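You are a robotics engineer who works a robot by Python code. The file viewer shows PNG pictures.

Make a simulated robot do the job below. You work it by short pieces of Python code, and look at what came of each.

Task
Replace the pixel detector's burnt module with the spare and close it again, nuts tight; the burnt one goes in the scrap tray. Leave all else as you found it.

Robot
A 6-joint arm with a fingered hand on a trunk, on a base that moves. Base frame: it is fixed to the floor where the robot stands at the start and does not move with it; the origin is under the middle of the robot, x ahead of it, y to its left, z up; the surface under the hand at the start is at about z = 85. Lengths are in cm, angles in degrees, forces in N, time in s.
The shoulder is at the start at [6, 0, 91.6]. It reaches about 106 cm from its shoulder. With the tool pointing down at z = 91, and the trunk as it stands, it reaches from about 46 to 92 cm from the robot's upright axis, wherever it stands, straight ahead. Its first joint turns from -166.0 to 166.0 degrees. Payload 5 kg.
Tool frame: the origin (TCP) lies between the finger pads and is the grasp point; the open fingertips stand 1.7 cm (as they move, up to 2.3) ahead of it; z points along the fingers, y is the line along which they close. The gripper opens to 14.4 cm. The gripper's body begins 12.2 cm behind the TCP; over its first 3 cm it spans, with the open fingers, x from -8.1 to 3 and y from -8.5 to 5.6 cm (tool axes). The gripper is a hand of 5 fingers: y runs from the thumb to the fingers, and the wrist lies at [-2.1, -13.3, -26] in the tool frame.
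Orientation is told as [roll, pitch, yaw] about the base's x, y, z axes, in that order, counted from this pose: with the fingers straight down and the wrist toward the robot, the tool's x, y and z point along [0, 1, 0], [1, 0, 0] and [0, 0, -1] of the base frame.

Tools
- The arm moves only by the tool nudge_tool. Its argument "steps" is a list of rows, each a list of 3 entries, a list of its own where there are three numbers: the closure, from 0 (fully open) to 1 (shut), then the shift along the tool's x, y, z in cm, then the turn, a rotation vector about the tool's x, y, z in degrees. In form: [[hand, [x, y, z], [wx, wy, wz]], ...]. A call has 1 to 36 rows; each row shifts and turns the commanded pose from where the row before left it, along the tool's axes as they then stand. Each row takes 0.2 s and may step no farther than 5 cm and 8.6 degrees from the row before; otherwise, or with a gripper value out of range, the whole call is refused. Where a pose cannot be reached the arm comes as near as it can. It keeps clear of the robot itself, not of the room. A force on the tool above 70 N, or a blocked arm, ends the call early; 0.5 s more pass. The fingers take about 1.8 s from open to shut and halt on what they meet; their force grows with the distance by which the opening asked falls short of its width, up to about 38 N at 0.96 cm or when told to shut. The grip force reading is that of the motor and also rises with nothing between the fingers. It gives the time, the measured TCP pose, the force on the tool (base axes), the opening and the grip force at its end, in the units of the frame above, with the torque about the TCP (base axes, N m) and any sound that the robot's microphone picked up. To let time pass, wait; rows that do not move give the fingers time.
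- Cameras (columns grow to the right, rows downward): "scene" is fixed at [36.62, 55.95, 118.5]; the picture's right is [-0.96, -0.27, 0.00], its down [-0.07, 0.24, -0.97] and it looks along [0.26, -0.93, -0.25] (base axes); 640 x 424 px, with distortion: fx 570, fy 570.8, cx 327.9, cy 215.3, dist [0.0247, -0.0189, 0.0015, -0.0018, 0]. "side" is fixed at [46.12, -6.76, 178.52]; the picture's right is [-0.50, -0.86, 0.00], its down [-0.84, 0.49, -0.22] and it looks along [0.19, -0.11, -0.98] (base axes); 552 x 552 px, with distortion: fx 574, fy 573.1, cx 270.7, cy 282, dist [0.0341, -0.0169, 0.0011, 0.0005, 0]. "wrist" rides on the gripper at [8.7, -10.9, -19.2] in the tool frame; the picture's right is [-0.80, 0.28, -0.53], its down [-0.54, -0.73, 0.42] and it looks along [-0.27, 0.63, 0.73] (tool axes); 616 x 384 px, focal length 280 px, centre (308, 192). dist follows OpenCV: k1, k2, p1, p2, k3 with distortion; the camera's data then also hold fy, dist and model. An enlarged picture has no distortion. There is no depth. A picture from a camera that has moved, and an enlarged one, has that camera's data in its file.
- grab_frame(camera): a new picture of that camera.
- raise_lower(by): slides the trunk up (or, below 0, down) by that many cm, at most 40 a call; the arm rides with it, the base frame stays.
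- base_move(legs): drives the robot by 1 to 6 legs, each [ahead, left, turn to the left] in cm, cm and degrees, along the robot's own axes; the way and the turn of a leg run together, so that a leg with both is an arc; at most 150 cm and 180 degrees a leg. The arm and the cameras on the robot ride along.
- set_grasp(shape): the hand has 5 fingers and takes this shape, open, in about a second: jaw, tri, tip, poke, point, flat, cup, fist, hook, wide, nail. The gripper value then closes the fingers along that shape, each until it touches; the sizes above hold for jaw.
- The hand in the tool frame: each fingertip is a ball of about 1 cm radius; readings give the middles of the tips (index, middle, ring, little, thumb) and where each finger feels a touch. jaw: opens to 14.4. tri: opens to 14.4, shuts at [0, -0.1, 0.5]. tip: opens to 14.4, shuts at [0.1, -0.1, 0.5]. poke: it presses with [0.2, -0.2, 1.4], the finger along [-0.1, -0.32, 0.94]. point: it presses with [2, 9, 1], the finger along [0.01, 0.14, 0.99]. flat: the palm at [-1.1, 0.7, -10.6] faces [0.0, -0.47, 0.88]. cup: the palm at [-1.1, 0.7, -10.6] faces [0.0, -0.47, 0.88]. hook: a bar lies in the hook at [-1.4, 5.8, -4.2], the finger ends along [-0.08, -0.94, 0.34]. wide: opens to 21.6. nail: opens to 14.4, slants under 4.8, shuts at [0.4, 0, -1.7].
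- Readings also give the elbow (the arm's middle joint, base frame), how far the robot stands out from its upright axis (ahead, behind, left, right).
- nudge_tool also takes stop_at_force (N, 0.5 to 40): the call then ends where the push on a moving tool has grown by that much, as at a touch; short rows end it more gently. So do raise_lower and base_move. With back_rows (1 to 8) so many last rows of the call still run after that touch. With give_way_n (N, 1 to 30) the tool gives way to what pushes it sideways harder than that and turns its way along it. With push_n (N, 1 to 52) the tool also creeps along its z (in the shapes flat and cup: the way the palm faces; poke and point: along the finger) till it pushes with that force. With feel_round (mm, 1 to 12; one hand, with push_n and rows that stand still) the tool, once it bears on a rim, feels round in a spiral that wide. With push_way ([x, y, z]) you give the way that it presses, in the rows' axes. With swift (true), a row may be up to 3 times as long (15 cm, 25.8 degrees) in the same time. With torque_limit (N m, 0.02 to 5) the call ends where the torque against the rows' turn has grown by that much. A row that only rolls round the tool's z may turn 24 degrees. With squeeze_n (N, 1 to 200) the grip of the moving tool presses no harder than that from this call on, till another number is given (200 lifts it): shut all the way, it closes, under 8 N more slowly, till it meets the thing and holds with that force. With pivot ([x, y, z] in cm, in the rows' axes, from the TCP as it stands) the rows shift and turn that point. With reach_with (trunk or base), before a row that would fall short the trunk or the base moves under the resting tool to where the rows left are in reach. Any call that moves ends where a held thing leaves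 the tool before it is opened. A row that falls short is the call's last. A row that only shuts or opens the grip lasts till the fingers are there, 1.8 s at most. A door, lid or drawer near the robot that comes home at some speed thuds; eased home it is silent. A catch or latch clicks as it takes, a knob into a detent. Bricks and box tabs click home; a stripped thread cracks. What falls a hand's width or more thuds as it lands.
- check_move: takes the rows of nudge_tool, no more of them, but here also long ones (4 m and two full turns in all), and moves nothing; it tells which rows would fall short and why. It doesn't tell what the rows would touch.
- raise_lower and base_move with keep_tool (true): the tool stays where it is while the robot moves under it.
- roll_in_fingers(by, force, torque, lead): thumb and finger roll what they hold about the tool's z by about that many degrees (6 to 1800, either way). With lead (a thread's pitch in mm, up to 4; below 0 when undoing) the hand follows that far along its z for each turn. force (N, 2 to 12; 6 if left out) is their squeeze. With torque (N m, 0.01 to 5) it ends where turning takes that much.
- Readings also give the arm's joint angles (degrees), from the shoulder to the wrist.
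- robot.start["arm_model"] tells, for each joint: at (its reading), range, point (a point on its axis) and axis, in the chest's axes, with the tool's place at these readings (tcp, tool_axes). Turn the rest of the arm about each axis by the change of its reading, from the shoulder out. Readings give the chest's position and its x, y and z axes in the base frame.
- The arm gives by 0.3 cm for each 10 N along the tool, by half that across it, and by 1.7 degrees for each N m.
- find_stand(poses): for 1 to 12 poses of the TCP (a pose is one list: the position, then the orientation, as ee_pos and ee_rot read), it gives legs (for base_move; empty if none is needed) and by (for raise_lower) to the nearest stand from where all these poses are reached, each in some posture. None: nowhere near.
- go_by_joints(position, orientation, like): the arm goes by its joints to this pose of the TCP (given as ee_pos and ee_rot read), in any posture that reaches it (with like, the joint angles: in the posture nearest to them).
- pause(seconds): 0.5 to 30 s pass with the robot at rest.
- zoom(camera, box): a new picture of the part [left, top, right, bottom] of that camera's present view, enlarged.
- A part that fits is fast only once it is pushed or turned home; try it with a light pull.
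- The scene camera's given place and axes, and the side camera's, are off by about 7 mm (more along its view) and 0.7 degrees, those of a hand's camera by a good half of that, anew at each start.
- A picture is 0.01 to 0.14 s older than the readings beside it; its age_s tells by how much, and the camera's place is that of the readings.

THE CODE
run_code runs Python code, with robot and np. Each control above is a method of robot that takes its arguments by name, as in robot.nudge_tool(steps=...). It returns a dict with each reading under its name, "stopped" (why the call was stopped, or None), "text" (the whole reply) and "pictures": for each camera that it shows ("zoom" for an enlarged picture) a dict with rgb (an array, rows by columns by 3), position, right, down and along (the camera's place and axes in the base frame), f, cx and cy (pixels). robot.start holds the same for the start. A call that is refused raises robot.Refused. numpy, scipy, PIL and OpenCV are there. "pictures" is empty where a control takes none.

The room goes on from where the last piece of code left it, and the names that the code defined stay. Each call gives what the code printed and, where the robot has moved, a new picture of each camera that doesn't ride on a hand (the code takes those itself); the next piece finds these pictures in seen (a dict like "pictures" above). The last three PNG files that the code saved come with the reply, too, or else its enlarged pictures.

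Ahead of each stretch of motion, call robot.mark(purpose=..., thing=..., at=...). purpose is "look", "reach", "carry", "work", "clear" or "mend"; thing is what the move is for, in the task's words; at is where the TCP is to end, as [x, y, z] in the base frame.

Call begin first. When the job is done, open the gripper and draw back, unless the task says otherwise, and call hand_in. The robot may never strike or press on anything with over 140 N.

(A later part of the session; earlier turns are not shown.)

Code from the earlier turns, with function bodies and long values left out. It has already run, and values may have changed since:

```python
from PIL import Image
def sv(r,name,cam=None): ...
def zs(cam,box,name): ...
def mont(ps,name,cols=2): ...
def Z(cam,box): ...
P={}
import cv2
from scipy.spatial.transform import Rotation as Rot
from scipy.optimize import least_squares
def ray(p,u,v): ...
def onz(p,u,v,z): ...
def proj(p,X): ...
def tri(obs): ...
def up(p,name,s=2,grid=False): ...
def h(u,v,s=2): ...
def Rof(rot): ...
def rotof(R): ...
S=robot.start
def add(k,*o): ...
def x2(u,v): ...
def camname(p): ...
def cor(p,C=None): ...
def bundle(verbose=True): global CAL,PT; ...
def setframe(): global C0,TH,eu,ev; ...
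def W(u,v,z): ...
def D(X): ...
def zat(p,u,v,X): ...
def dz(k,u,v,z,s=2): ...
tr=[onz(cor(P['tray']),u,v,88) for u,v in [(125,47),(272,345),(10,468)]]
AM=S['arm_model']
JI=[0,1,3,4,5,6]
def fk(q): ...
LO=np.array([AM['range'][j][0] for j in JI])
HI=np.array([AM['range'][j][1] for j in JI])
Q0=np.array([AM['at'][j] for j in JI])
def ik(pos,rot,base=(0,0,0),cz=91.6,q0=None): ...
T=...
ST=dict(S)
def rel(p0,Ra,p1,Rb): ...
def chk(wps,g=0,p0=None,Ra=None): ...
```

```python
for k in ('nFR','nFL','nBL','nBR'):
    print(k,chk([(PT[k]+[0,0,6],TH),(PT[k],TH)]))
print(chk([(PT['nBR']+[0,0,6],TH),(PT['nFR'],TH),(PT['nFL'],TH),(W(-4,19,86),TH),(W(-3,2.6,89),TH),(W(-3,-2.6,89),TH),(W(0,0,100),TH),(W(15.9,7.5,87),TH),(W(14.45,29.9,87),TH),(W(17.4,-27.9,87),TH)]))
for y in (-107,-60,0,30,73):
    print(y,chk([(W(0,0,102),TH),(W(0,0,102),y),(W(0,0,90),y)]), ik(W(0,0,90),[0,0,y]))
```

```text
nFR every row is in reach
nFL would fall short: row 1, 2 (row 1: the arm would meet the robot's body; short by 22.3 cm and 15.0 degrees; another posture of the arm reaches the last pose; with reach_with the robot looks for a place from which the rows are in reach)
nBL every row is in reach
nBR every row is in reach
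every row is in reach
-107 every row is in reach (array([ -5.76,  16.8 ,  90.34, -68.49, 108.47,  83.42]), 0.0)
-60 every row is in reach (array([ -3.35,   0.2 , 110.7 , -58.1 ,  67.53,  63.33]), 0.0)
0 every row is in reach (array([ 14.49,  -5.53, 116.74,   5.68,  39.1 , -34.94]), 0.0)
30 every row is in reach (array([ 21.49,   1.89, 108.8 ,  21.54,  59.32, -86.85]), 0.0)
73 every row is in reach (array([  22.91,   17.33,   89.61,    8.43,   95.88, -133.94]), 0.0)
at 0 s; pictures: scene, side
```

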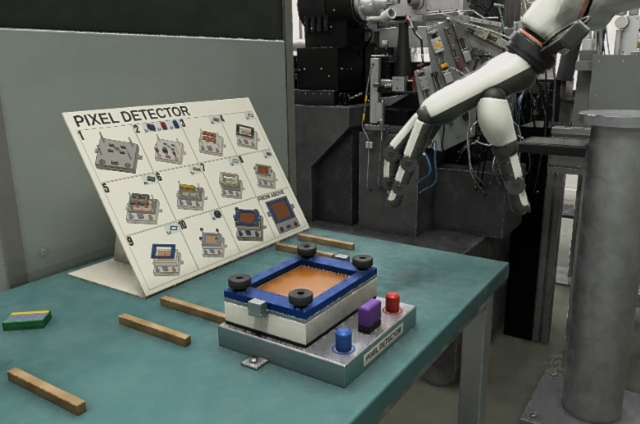

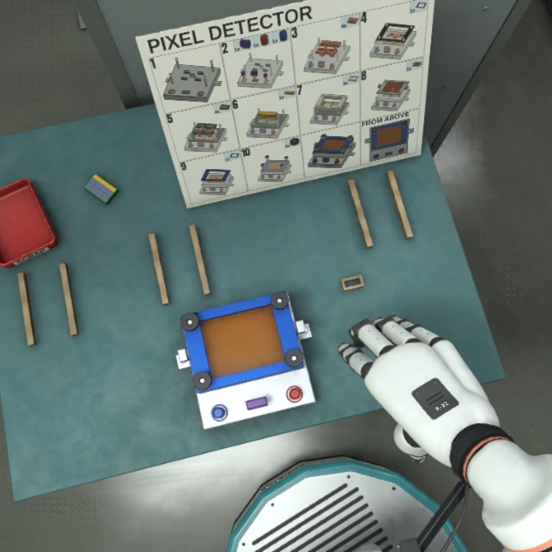

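```python
CP=np.array([40.82,-20.25,100.53]); CR=Rof([0,0,0]); CG=0.0
LOG=[]
def show(r,full=False):
    global ST
    ST=dict(r); LOG.append({k:v for k,v in r.items() if k!='pictures'})
    if full: print(r['text'])
    else:
        base={'stopped','clock','ee_pos','ee_rot','force','torque','opening','grip_force','shape','fingertips','joint angles','elbow','trunk travel left (down, up)','robot x, y, heading','stands out','chest position','chest axes','pictures','text'}
        print('t',r['clock'],'D',D(r['ee_pos']),'rot',r['ee_rot'],'F',r['force'],'T',r['torque'],'open',r['opening'],'gf',r['grip_force'],'stop',r['stopped'],{k:v for k,v in r.items() if k not in base})
    print('   tips',r['fingertips'][0],r['fingertips'][4],'meas-cmd',np.array(r['ee_pos'])-CP)
    return r
def RR(rot): return rot if np.ndim(rot)==2 else Rof(rot if np.ndim(rot) else [0,0,rot])
def plan(wps,v=3.0,w=7.0,blend=2.0,ease=True,dg=.11):
    # wps: (pos,rot,g); corners rounded, eased at both ends
    ps=[CP]+[np.array(x[0],float) for x in wps]; Rs=[CR]+[RR(x[1]) for x in wps]; gs=[CG]+[x[2] for x in wps]
    L=[max(np.linalg.norm(ps[i+1]-ps[i]),np.degrees(Rot.from_matrix(Rs[i].T@Rs[i+1]).magnitude())*v/w,abs(gs[i+1]-gs[i])*v/dg,1e-4) for i in range(len(wps))]
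    s=np.r_[0,np.cumsum(L)]; ps=np.array(ps)
    from scipy.spatial.transform import Slerp
    sl=Slerp(s,Rot.from_matrix(np.array(Rs)))
    def lin(t): return np.array([np.interp(t,s,ps[:,k]) for k in range(3)])
    def pos(t):
        for i in range(1,len(s)-1):
            b=min(blend,L[i-1]/2,L[i]/2)
            if abs(t-s[i])<b:
                a=(t-s[i]+b)/(2*b); return (1-a)**2*lin(s[i]-b)+2*a*(1-a)*ps[i]+a*a*lin(s[i]+b)
        return lin(t)
    n=max(1,int(np.ceil(s[-1]/v)))
    wt=np.ones(n) if (not ease or n<2) else np.r_[.35,.7,np.ones(max(n-2,0)),.7,.35]
    ts=np.cumsum(wt)/wt.sum()*s[-1]; ts[-1]=s[-1]
    return [(pos(t),sl(min(t,s[-1])).as_matrix(),float(np.interp(t,s,gs))) for t in ts]
def run(poses,full=False,**kw):
    global CP,CR,CG
    rows=[];p,R=CP,CR
    for p1,R1,g in poses:
        d,w_=rel(p,R,p1,R1); rows.append([float(np.clip(g,0,1)),d,w_]); p,R=np.array(p1),R1
    assert len(rows)<=36,len(rows)
    r=robot.nudge_tool(steps=rows,**kw)
    CG=poses[-1][2]
    if r['stopped'] or any(k in kw for k in ('push_n','give_way_n')): CP=np.array(r['ee_pos']);CR=Rof(r['ee_rot'])
    else: CP,CR=p,R
    return show(r,full)
def go(wps,v=3.0,w=7.0,blend=2.0,ease=True,hold=0,full=False,**kw):
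    ps=plan(wps,v,w,blend,ease); ps+=[ps[-1]]*hold; return run(ps,full,**kw)
def gof(o): return 1-o/14.4
def mark(p,t,at): robot.mark(purpose=p,thing=t,at=[round(float(x),2) for x in at])
def tipsW(r=None):
    r=r or ST; return np.array([np.array(r['ee_pos'])+Rof(r['ee_rot'])@np.array(t) for t in r['fingertips']])
def ZA(cam,X,half,asp=None):
    full=robot.grab_frame(camera=cam)['pictures'][cam]; u,v=proj(cor(full),X); H,Wd=full['rgb'].shape[:2]
    hp=half*full['f']/((np.array(X)-full['position'])@full['along']); hv=hp*H/Wd
    box=[max(0,u-hp),max(0,v-hv),min(Wd,u+hp),min(H,v+hv)]
    return Z(cam,[int(round(b)) for b in box])
def ov(p,name,balls=(),pts=(),s=2,lines=()):
    q=cor(p); im=cv2.resize(p['rgb'],None,fx=s,fy=s,interpolation=cv2.INTER_CUBIC)
    def px(X): u,v=proj(q,X); return (int(round(((u+.5)*s-.5)*8)),int(round(((v+.5)*s-.5)*8)))
    for t in balls:
        rr=q['f']/((t-q['position'])@q['along'])*s; cv2.circle(im,px(t),int(rr*8),(255,0,0),1,cv2.LINE_AA,3); cv2.circle(im,px(t),12,(255,0,0),-1,cv2.LINE_AA,3)
    for t in pts: cv2.circle(im,px(t),16,(0,255,0),-1,cv2.LINE_AA,3)
    for Ln in lines:
        for a,b in zip(Ln[:-1],Ln[1:]): cv2.line(im,px(a),px(b),(255,255,0),1,cv2.LINE_AA,3)
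    if name: Image.fromarray(im).save(name)
    return im
N={k:PT['n'+k].copy() for k in ('FL','FR','BL','BR')}
mark('reach','front right nut',N['FR']+[0,0,.15])
show(robot.set_grasp(shape='tip'),True)
go([(N['FR']+[-1.5,-1,5.5],TH,gof(5.2)),(N['FR']+[0,0,3.0],TH,gof(4.6))],full=True)
P['s1']=ZA('scene',N['FR']+[0,0,2],7);P['w1']=ZA('wrist',N['FR']+[0,0,1],12);P['d1']=ZA('side',N['FR'],9)
t1=tipsW()
ov(P['s1'],'a.png',t1[[0,4]],N.values());ov(P['w1'],'b.png',t1[[0,4]],N.values());ov(P['d1'],'c.png',t1[[0,4]],N.values())
```

```text
clock: 0.9
ee_pos: [40.79, -20.29, 100.55]
ee_rot: [0.0, 0.0, -0.1]
force: [-0.5, 0.4, -0.3]
torque: [-0.02, 0.02, 0.0]
opening: 14.0
grip_force: 0.1
shape: tip
fingertips: [[0.14, 7.59, 0.63], [-1.33, -0.49, -5.99], [-3.65, -1.01, -7.64], [-5.21, -1.32, -7.93], [0.06, -8.31, 0.28]]
joint angles: [46.2, -23.1, 0.0, 117.3, 9.4, 72.5, -74.9]
elbow: [-1.21, 7.48, 125.68]
trunk travel left (down, up): [-32.5, 26.5]
robot x, y, heading: [0.21, 0.17, 0.1]
stands out: [49.7, 31.9, 31.9, 31.9]
chest position: [0.03, 0.01, 91.59]
chest axes: [[1.0, 0.0, 0.0], [0.0, 1.0, -0.0001], [0.0, 0.0001, 1.0]]
   tips [0.14, 7.59, 0.63] [0.06, -8.31, 0.28] meas-cmd [-0.03 -0.04  0.02]
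clock: 3.4
ee_pos: [51.66, -13.39, 96.75]
ee_rot: [0.0, 0.3, -16.8]
force: [0.3, -0.9, 0.6]
torque: [0.0, 0.0, -0.02]
opening: 4.07
grip_force: 0.0
shape: tip
fingertips: [[0.06, 2.39, 0.38], [-1.31, -0.55, -6.84], [-3.51, -0.96, -7.96], [-5.21, -1.17, -8.9], [0.02, -2.75, 0.32]]
joint angles: [19.5, -17.0, 0.0, 117.7, -10.5, 49.5, -16.9]
elbow: [-0.27, 2.17, 126.68]
joints allow a turn about the tool's z of: [140.0, -110.0]
trunk travel left (down, up): [-32.5, 26.5]
robot x, y, heading: [0.21, 0.17, 0.1]
stands out: [58.4, 31.9, 31.9, 31.9]
chest position: [0.06, 0.01, 91.59]
chest axes: [[1.0, 0.0, -0.0003], [0.0, 1.0, -0.0002], [0.0003, 0.0002, 1.0]]
   tips [0.06, 2.39, 0.38] [0.02, -2.75, 0.32] meas-cmd [-0.24 -0.09  0.03]
at 3 s; pictures: scene, side, a.png, b.png, c.png
```

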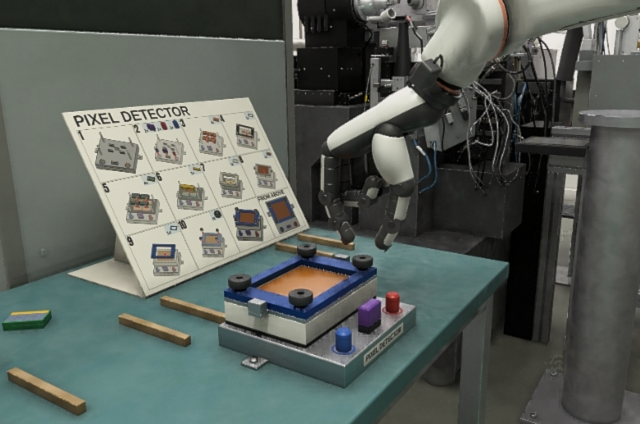

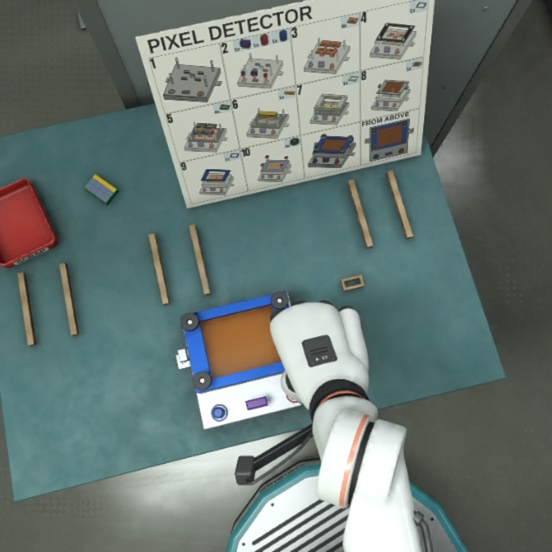

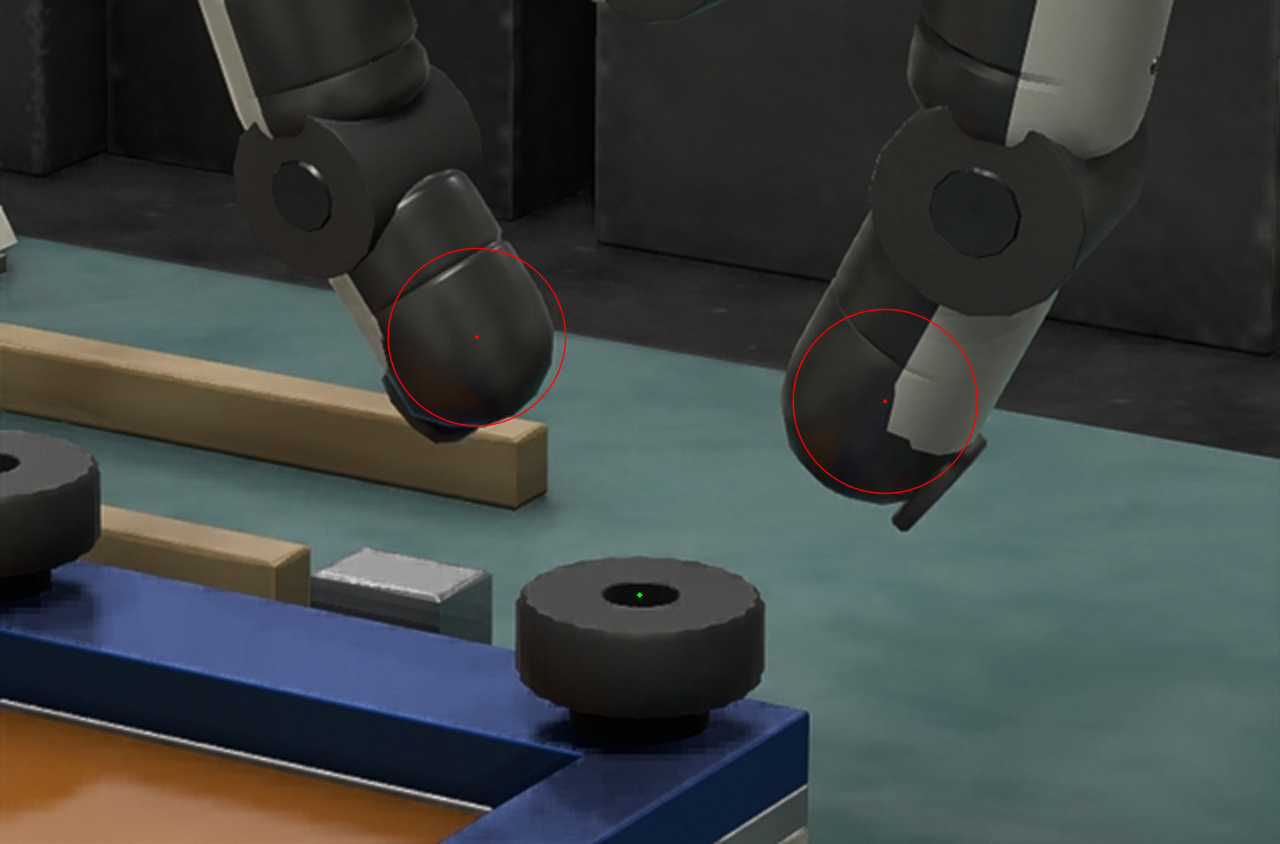

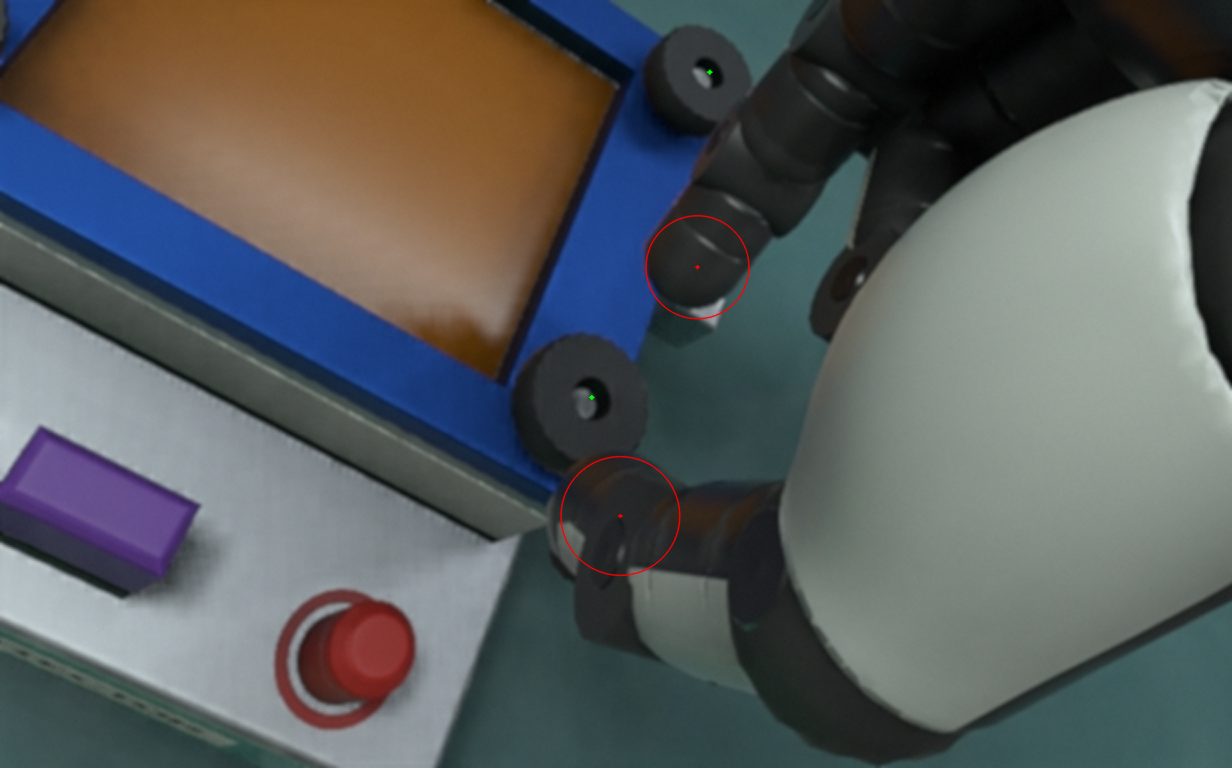

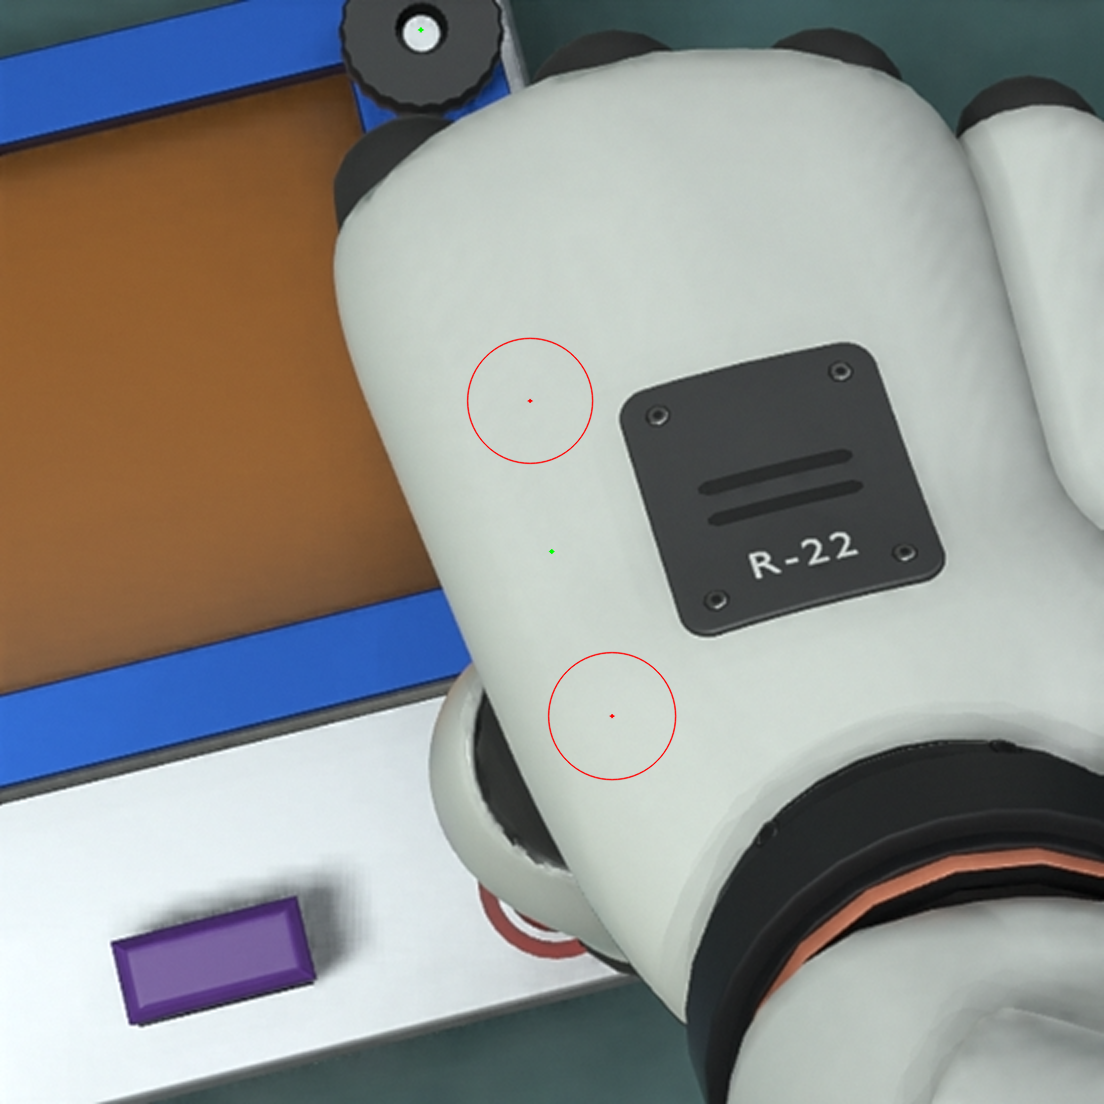

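```python
show(robot.pause(seconds=0.5),True)
print(D(ST['ee_pos']),D(CP))
q=[ST['joint angles'][j] for j in JI];a,B,_=fk(q);print(a+ST['chest position'],rotof(B))
```

```text
clock: 3.9
ee_pos: [51.66, -13.4, 96.76]
ee_rot: [0.1, 0.2, -16.8]
force: [0.4, 0.7, -0.6]
mean force: [-0.21, -0.5, -0.09]
torque: [-0.02, 0.02, 0.03]
opening: 4.59
grip_force: 0.1
shape: tip
fingertips: [[0.01, 3.26, 0.54], [-1.22, -0.62, -6.71], [-3.53, -1.01, -7.89], [-5.25, -1.22, -8.83], [0.05, -3.37, 0.41]]
joint angles: [19.6, -17.1, 0.0, 117.8, -10.4, 49.4, -17.0]
elbow: [-0.05, 2.48, 126.7]
trunk travel left (down, up): [-32.5, 26.5]
robot x, y, heading: [0.21, 0.17, 0.1]
stands out: [58.8, 31.9, 31.9, 31.9]
chest position: [0.06, 0.01, 91.59]
chest axes: [[1.0, 0.0, -0.0003], [0.0, 1.0, -0.0002], [0.0003, 0.0002, 1.0]]
   tips [0.01, 3.26, 0.54] [0.05, -3.37, 0.41] meas-cmd [-0.24 -0.1   0.04]
[-4.68 -7.14 96.76] [-4.48 -6.97 96.72]
[ 51.81 -13.3   96.78] [  0.09   0.05 -16.84]
at 4 s; pictures: scene, side
```

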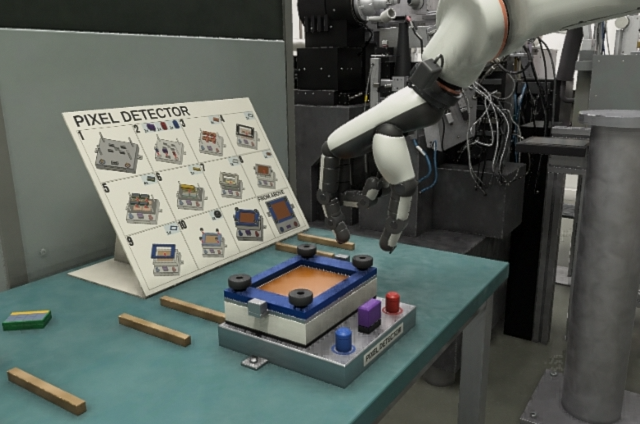

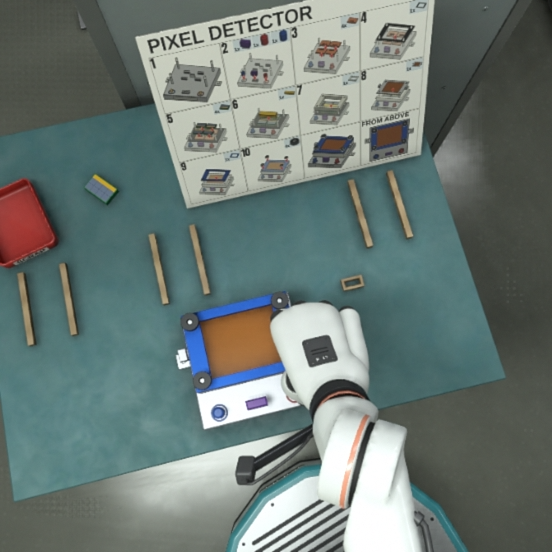

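```python
def rebase(f=1.0):
    global CP
    CP=CP+f*(np.array(ST['ee_pos'])-CP)
rebase(.8)
ZN=93.92
go([(np.r_[N['FR'][:2],ZN],TH,gof(4.6))],v=1.0,stop_at_force=4,full=True)
P['s2']=ZA('scene',N['FR']+[0,0,0.5],6);P['w2']=ZA('wrist',N['FR']+[-1,3,0],13)
t2=tipsW()
ov(P['s2'],'a.png',t2[[0,4]],N.values());ov(P['w2'],'b.png',t2[[0,4]],N.values())
print([D(t) for t in t2[[0,4]]])
```

```text
clock: 6.0
ee_pos: [52.04, -13.17, 94.01]
ee_rot: [0.1, 0.2, -16.8]
force: [-0.2, -0.7, -0.2]
torque: [0.02, -0.01, -0.01]
opening: 4.62
grip_force: 0.1
shape: tip
fingertips: [[0.01, 3.26, 0.54], [-1.22, -0.62, -6.71], [-3.53, -1.01, -7.89], [-5.25, -1.22, -8.83], [0.05, -3.37, 0.41]]
joint angles: [19.2, -16.0, 0.0, 120.7, -9.2, 44.7, -15.3]
elbow: [0.07, 1.96, 126.79]
joints allow a turn about the tool's z of: [160.0, -110.0]
trunk travel left (down, up): [-32.5, 26.5]
robot x, y, heading: [0.21, 0.17, 0.1]
stands out: [59.1, 31.9, 31.9, 31.9]
chest position: [0.06, 0.01, 91.58]
chest axes: [[1.0, 0.0, -0.0003], [0.0, 1.0, -0.0001], [0.0003, 0.0001, 1.0]]
stopped in row 5: the force on the tool changed by as much as was asked; the commanded pose now lies on the row's line, as far along as the tool got
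   tips [0.01, 3.26, 0.54] [0.05, -3.37, 0.41] meas-cmd [0. 0. 0.]
[array([-1.12, -6.8 , 93.46]), array([-7.75, -6.76, 93.61])]
at 6 s; pictures: scene, side, a.png, b.png
```

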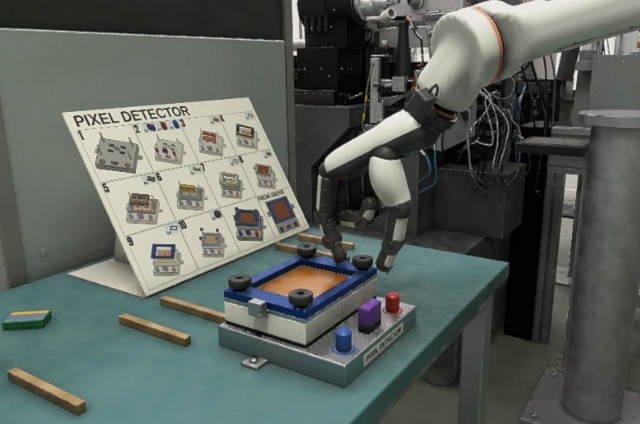

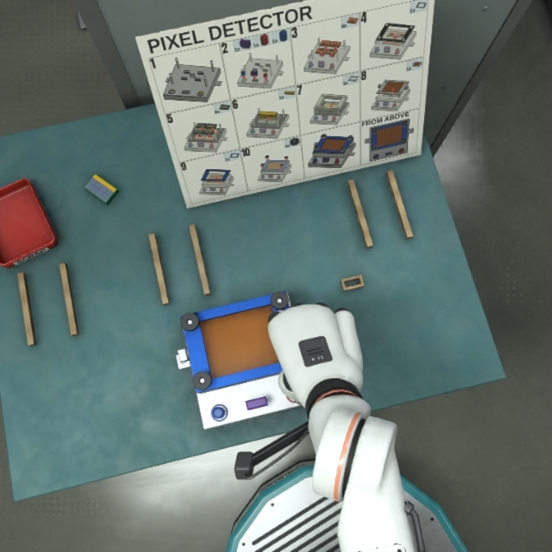

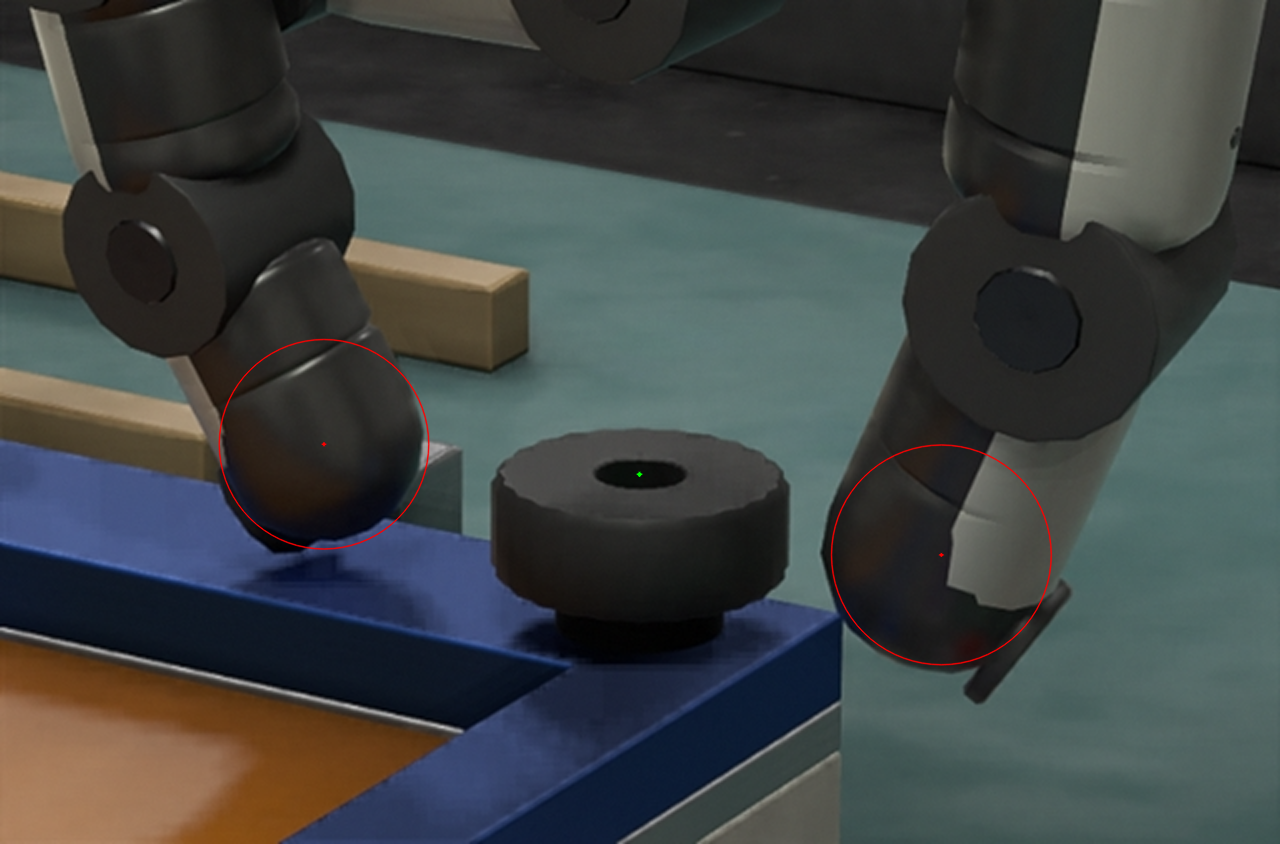

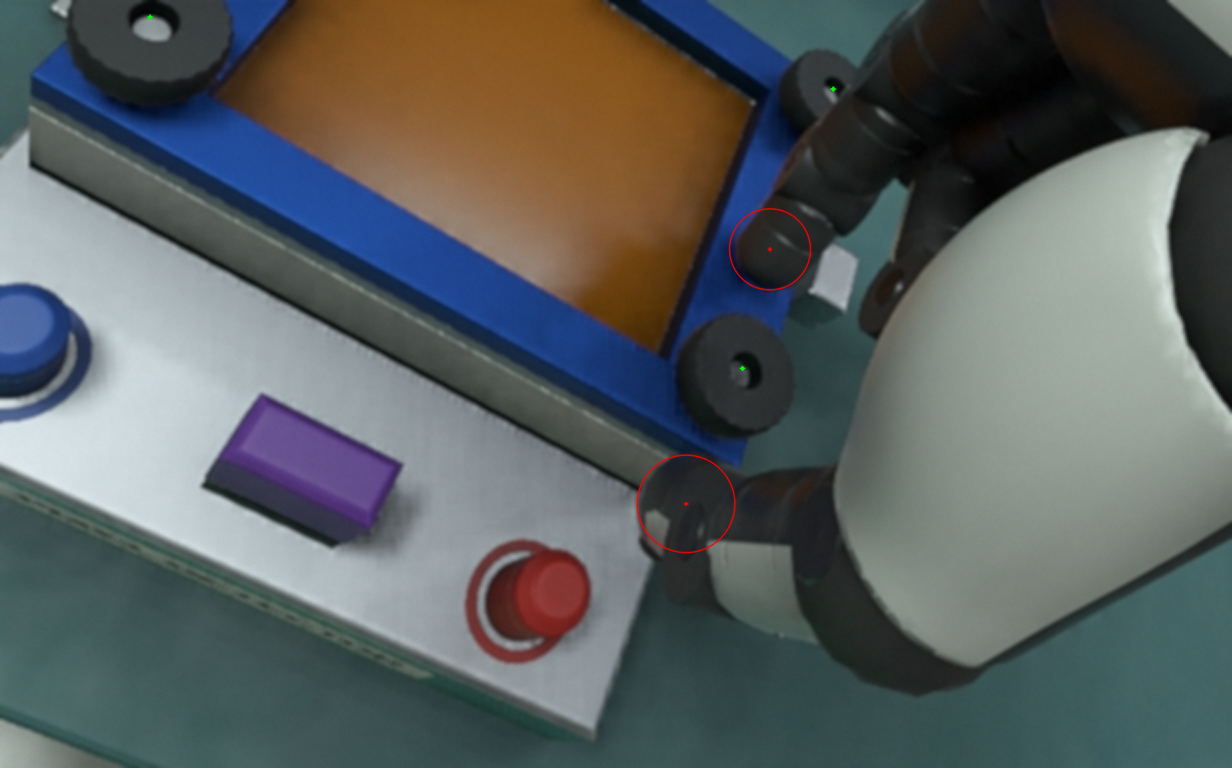

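```python
CP=np.array([52.09,-13.22,94.0]);CR=RR(TH)
mark('work','front right nut',np.r_[N['FR'][:2],94.0])
pn=np.r_[N['FR'][:2],94.0]
run([(pn,CR,gof(4.2)),(pn,CR,1.0),(pn,CR,1.0),(pn,CR,1.0)],squeeze_n=20,full=True)
yaw=TH
for i in range(3):
    yaw+=4
    r=run([(pn,RR(yaw),1.0)])
```

```text
clock: 8.7
ee_pos: [52.04, -13.29, 94.01]
ee_rot: [0.1, 0.2, -16.8]
force: [1.6, 0.3, 0.7]
mean force: [0.62, -0.08, 0.37]
torque: [0.02, -0.02, 0.01]
opening: 2.41
grip_force: 9.2
shape: tip
fingertips: [[-0.05, 2.28, 0.61], [-1.23, -0.36, -8.27], [-3.61, -0.81, -9.25], [-5.19, -0.85, -10.0], [0.03, -2.28, 0.38]]
touch: [[-0.02, 1.33, 0.6], -, -, -, [-0.06, -1.48, 0.5]]
joint angles: [19.4, -16.3, 0.0, 120.9, -9.1, 44.8, -15.6]
elbow: [0.54, 2.07, 126.63]
joints allow a turn about the tool's z of: [160.0, -110.0]
trunk travel left (down, up): [-32.5, 26.5]
robot x, y, heading: [0.21, 0.17, 0.1]
stands out: [58.2, 31.9, 31.9, 31.9]
chest position: [0.07, 0.02, 91.59]
chest axes: [[1.0, 0.0, -0.0004], [0.0, 1.0, -0.0002], [0.0004, 0.0002, 1.0]]
   tips [-0.05, 2.28, 0.61] [0.03, -2.28, 0.38] meas-cmd [0.14 0.01 0.01]
t 9.4 D [-4.36 -6.93 93.98] rot [-0.1, 0.1, -12.8] F [0.2, -1.2, 1.7] T [-0.02, 0.02, -0.05] open 2.46 gf 8.8 stop None {'touch': [[-0.05, 1.46, 0.5], None, None, None, [0.12, -1.4, 0.37]], "joints allow a turn about the tool's z of": [160.0, -110.0]}
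   tips [0.1, 2.15, 0.52] [0.13, -2.23, 0.44] meas-cmd [ 0.13  0.01 -0.02]
t 10.1 D [-4.48 -6.79 94.18] rot [-0.1, 0.1, -8.9] F [1.0, 2.3, 0.3] T [0.04, 0.01, 0.02] open 2.42 gf 17.2 stop None {'touch': [[-0.12, 1.47, 0.55], None, None, None, [0.19, -1.32, 0.52]], "joints allow a turn about the tool's z of": [170.0, -100.0]}
   tips [0.01, 2.18, 0.56] [0.25, -2.21, 0.42] meas-cmd [0.05 0.18 0.18]
t 10.8 D [-4.45 -6.77 94.14] rot [-0.3, 0.1, -4.8] F [-0.2, 0.0, 0.9] T [0.04, 0.02, -0.02] open 2.49 gf 17.2 stop None {'touch': [[-0.06, 1.42, 0.46], None, None, None, [0.21, -1.25, 0.38]], "joints allow a turn about the tool's z of": [170.0, -100.0]}
   tips [0.06, 2.06, 0.46] [0.11, -2.15, 0.38] meas-cmd [0.09 0.19 0.14]
at 11 s; pictures: scene, side
```

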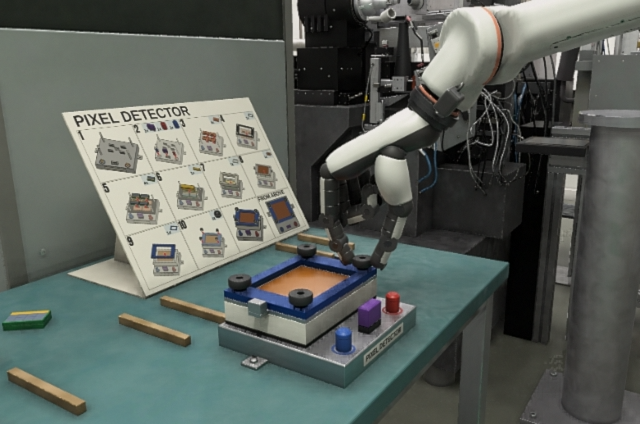

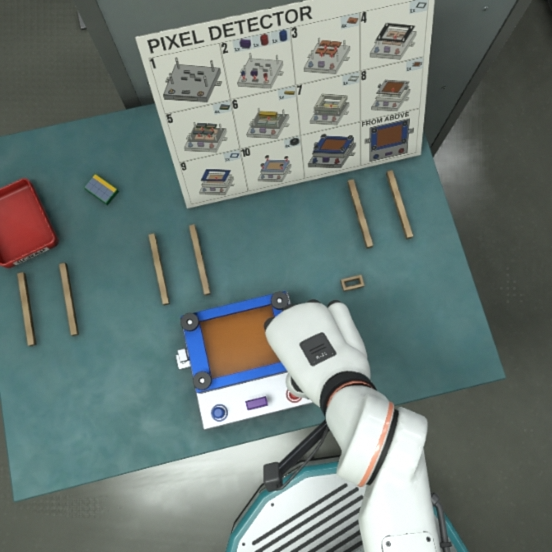

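```python
r=show(robot.roll_in_fingers(by=-360,force=7,lead=-1.5),True)
P['s3']=ZA('scene',N['FR']+[0,0,0.5],6);P['w3']=ZA('wrist',N['FR']+[0,0,0],8)
t=tipsW()
ov(P['s3'],'a.png',t[[0,4]],N.values());ov(P['w3'],'b.png',t[[0,4]],N.values())
```

```text
clock: 51.6
ee_pos: [52.0, -13.22, 94.43]
ee_rot: [-0.7, -0.1, -4.9]
force: [-0.2, 0.0, -0.3]
mean force: [-0.11, 0.09, 0.2]
torque: [-0.02, 0.02, -0.02]
opening: 3.38
grip_force: 0.0
shape: tip
fingertips: [[0.03, 2.8, 0.55], [-1.22, -0.59, -6.71], [-3.46, -0.94, -7.87], [-5.04, -1.15, -8.8], [0.04, -2.83, 0.42]]
joint angles: [23.2, -15.0, 0.0, 119.3, 3.6, 47.7, -40.1]
elbow: [1.19, 2.05, 127.05]
trunk travel left (down, up): [-32.5, 26.5]
robot x, y, heading: [0.21, 0.17, 0.1]
stands out: [58.5, 31.9, 31.9, 31.9]
chest position: [0.06, 0.01, 91.59]
chest axes: [[1.0, 0.0, -0.0004], [0.0, 1.0, -0.0001], [0.0004, 0.0001, 1.0]]
fingers rolled: -360.0
strokes: 3
   tips [0.03, 2.8, 0.55] [0.04, -2.83, 0.42] meas-cmd [0.1  0.08 0.43]
at 52 s; pictures: scene, side, a.png, b.png
```

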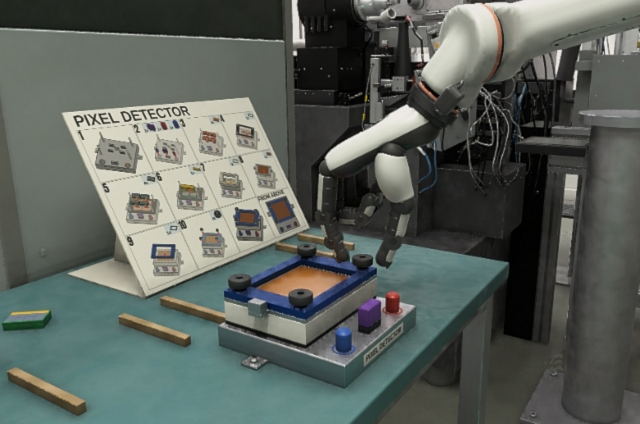

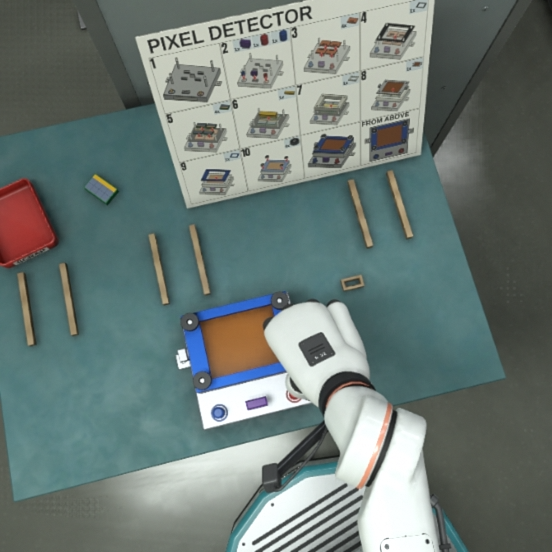

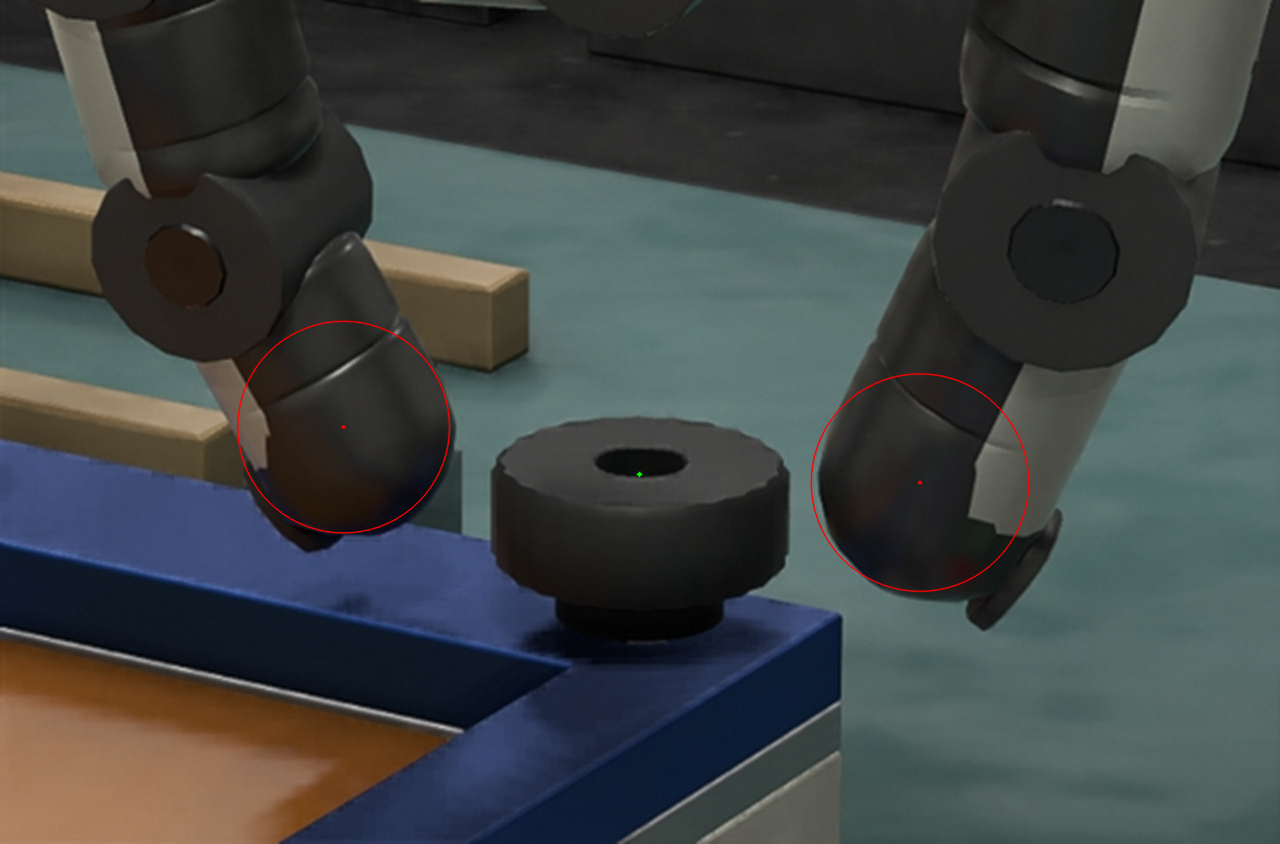

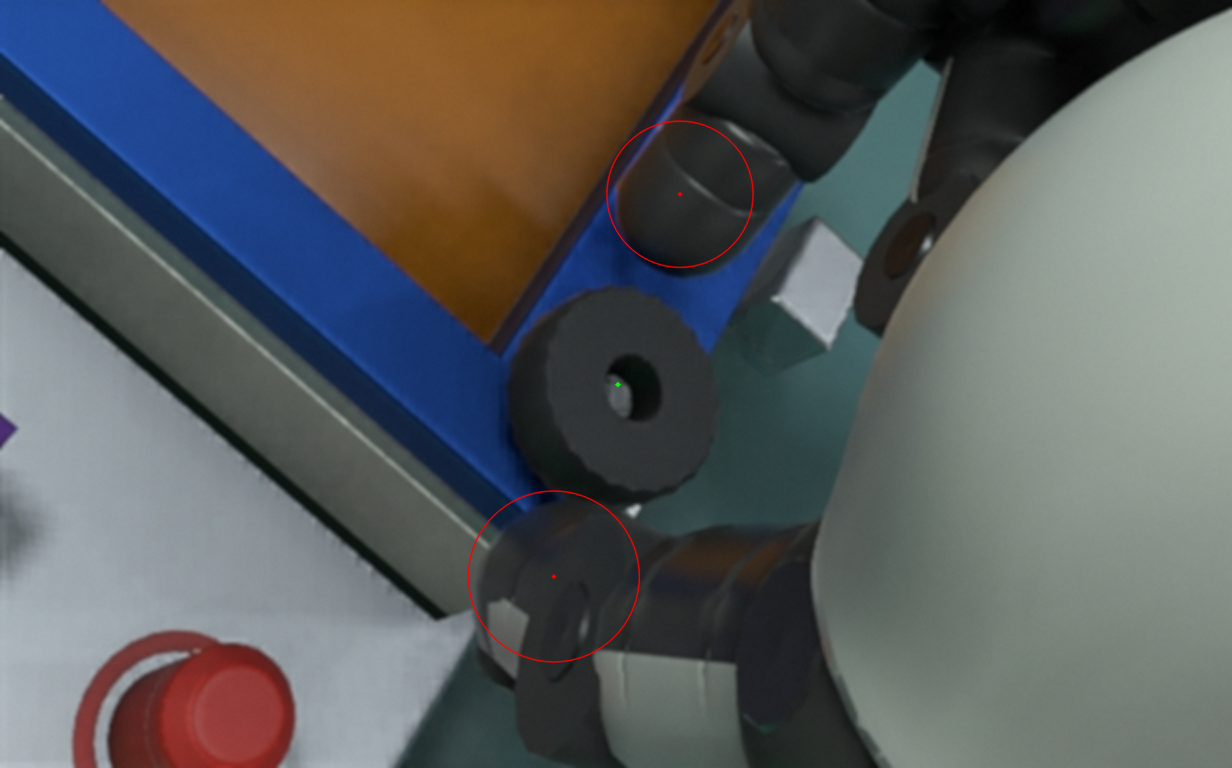

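```python
def sync(keepR=None):
    global CP,CR,CG
    CP=np.array(ST['ee_pos'],float); CR=Rof(ST['ee_rot']) if keepR is None else RR(keepR); CG=gof(ST['opening'])
sync()
go([(np.r_[N['FR'][:2],94.08],[-0.2,0,-4.9],gof(3.4))],ease=False)
r=show(robot.roll_in_fingers(by=-1440,force=7,lead=-1.2),True)
P['s4']=ZA('scene',N['FR']+[0,0,0.5],6);P['w4']=ZA('wrist',N['FR']+[0,0,0],8)
t=tipsW()
ov(P['s4'],'a.png',t[[0,4]],N.values());ov(P['w4'],'b.png',t[[0,4]],N.values())
```

```text
t 52.4 D [-4.34 -6.95 94.09] rot [-0.1, 0.2, -4.7] F [0.0, -0.1, 0.0] T [0.03, 0.0, 0.02] open 3.33 gf 0.1 stop None {"joints allow a turn about the tool's z of": [170.0, -100.0]}
   tips [0.03, 2.8, 0.55] [0.01, -2.81, 0.35] meas-cmd [ 0.14 -0.01  0.01]
clock: 128.3
ee_pos: [52.06, -13.07, 94.81]
ee_rot: [-2.2, -0.1, 75.0]
force: [0.0, 0.4, 0.3]
mean force: [0.07, 0.38, 0.09]
torque: [-0.03, 0.03, 0.01]
opening: 3.06
grip_force: 0.1
shape: tip
fingertips: [[0.06, 2.66, 0.6], [-1.3, -0.46, -6.77], [-3.46, -0.94, -7.87], [-5.08, -1.02, -8.85], [0.12, -2.7, 0.39]]
joint angles: [31.1, 10.0, 0.0, 92.2, 2.2, 106.7, -145.4]
elbow: [14.75, -5.44, 125.75]
trunk travel left (down, up): [-32.5, 26.5]
robot x, y, heading: [0.21, 0.17, 0.1]
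stands out: [61.0, 31.9, 31.9, 33.0]
chest position: [0.07, 0.05, 91.55]
chest axes: [[1.0, 0.0, -0.0008], [0.0, 1.0, 0.0002], [0.0008, -0.0002, 1.0]]
fingers rolled: -800.0
strokes: 5
   tips [0.06, 2.66, 0.6] [0.12, -2.7, 0.39] meas-cmd [0.16 0.23 0.73]
at 128 s; pictures: scene, side, a.png, b.png
```

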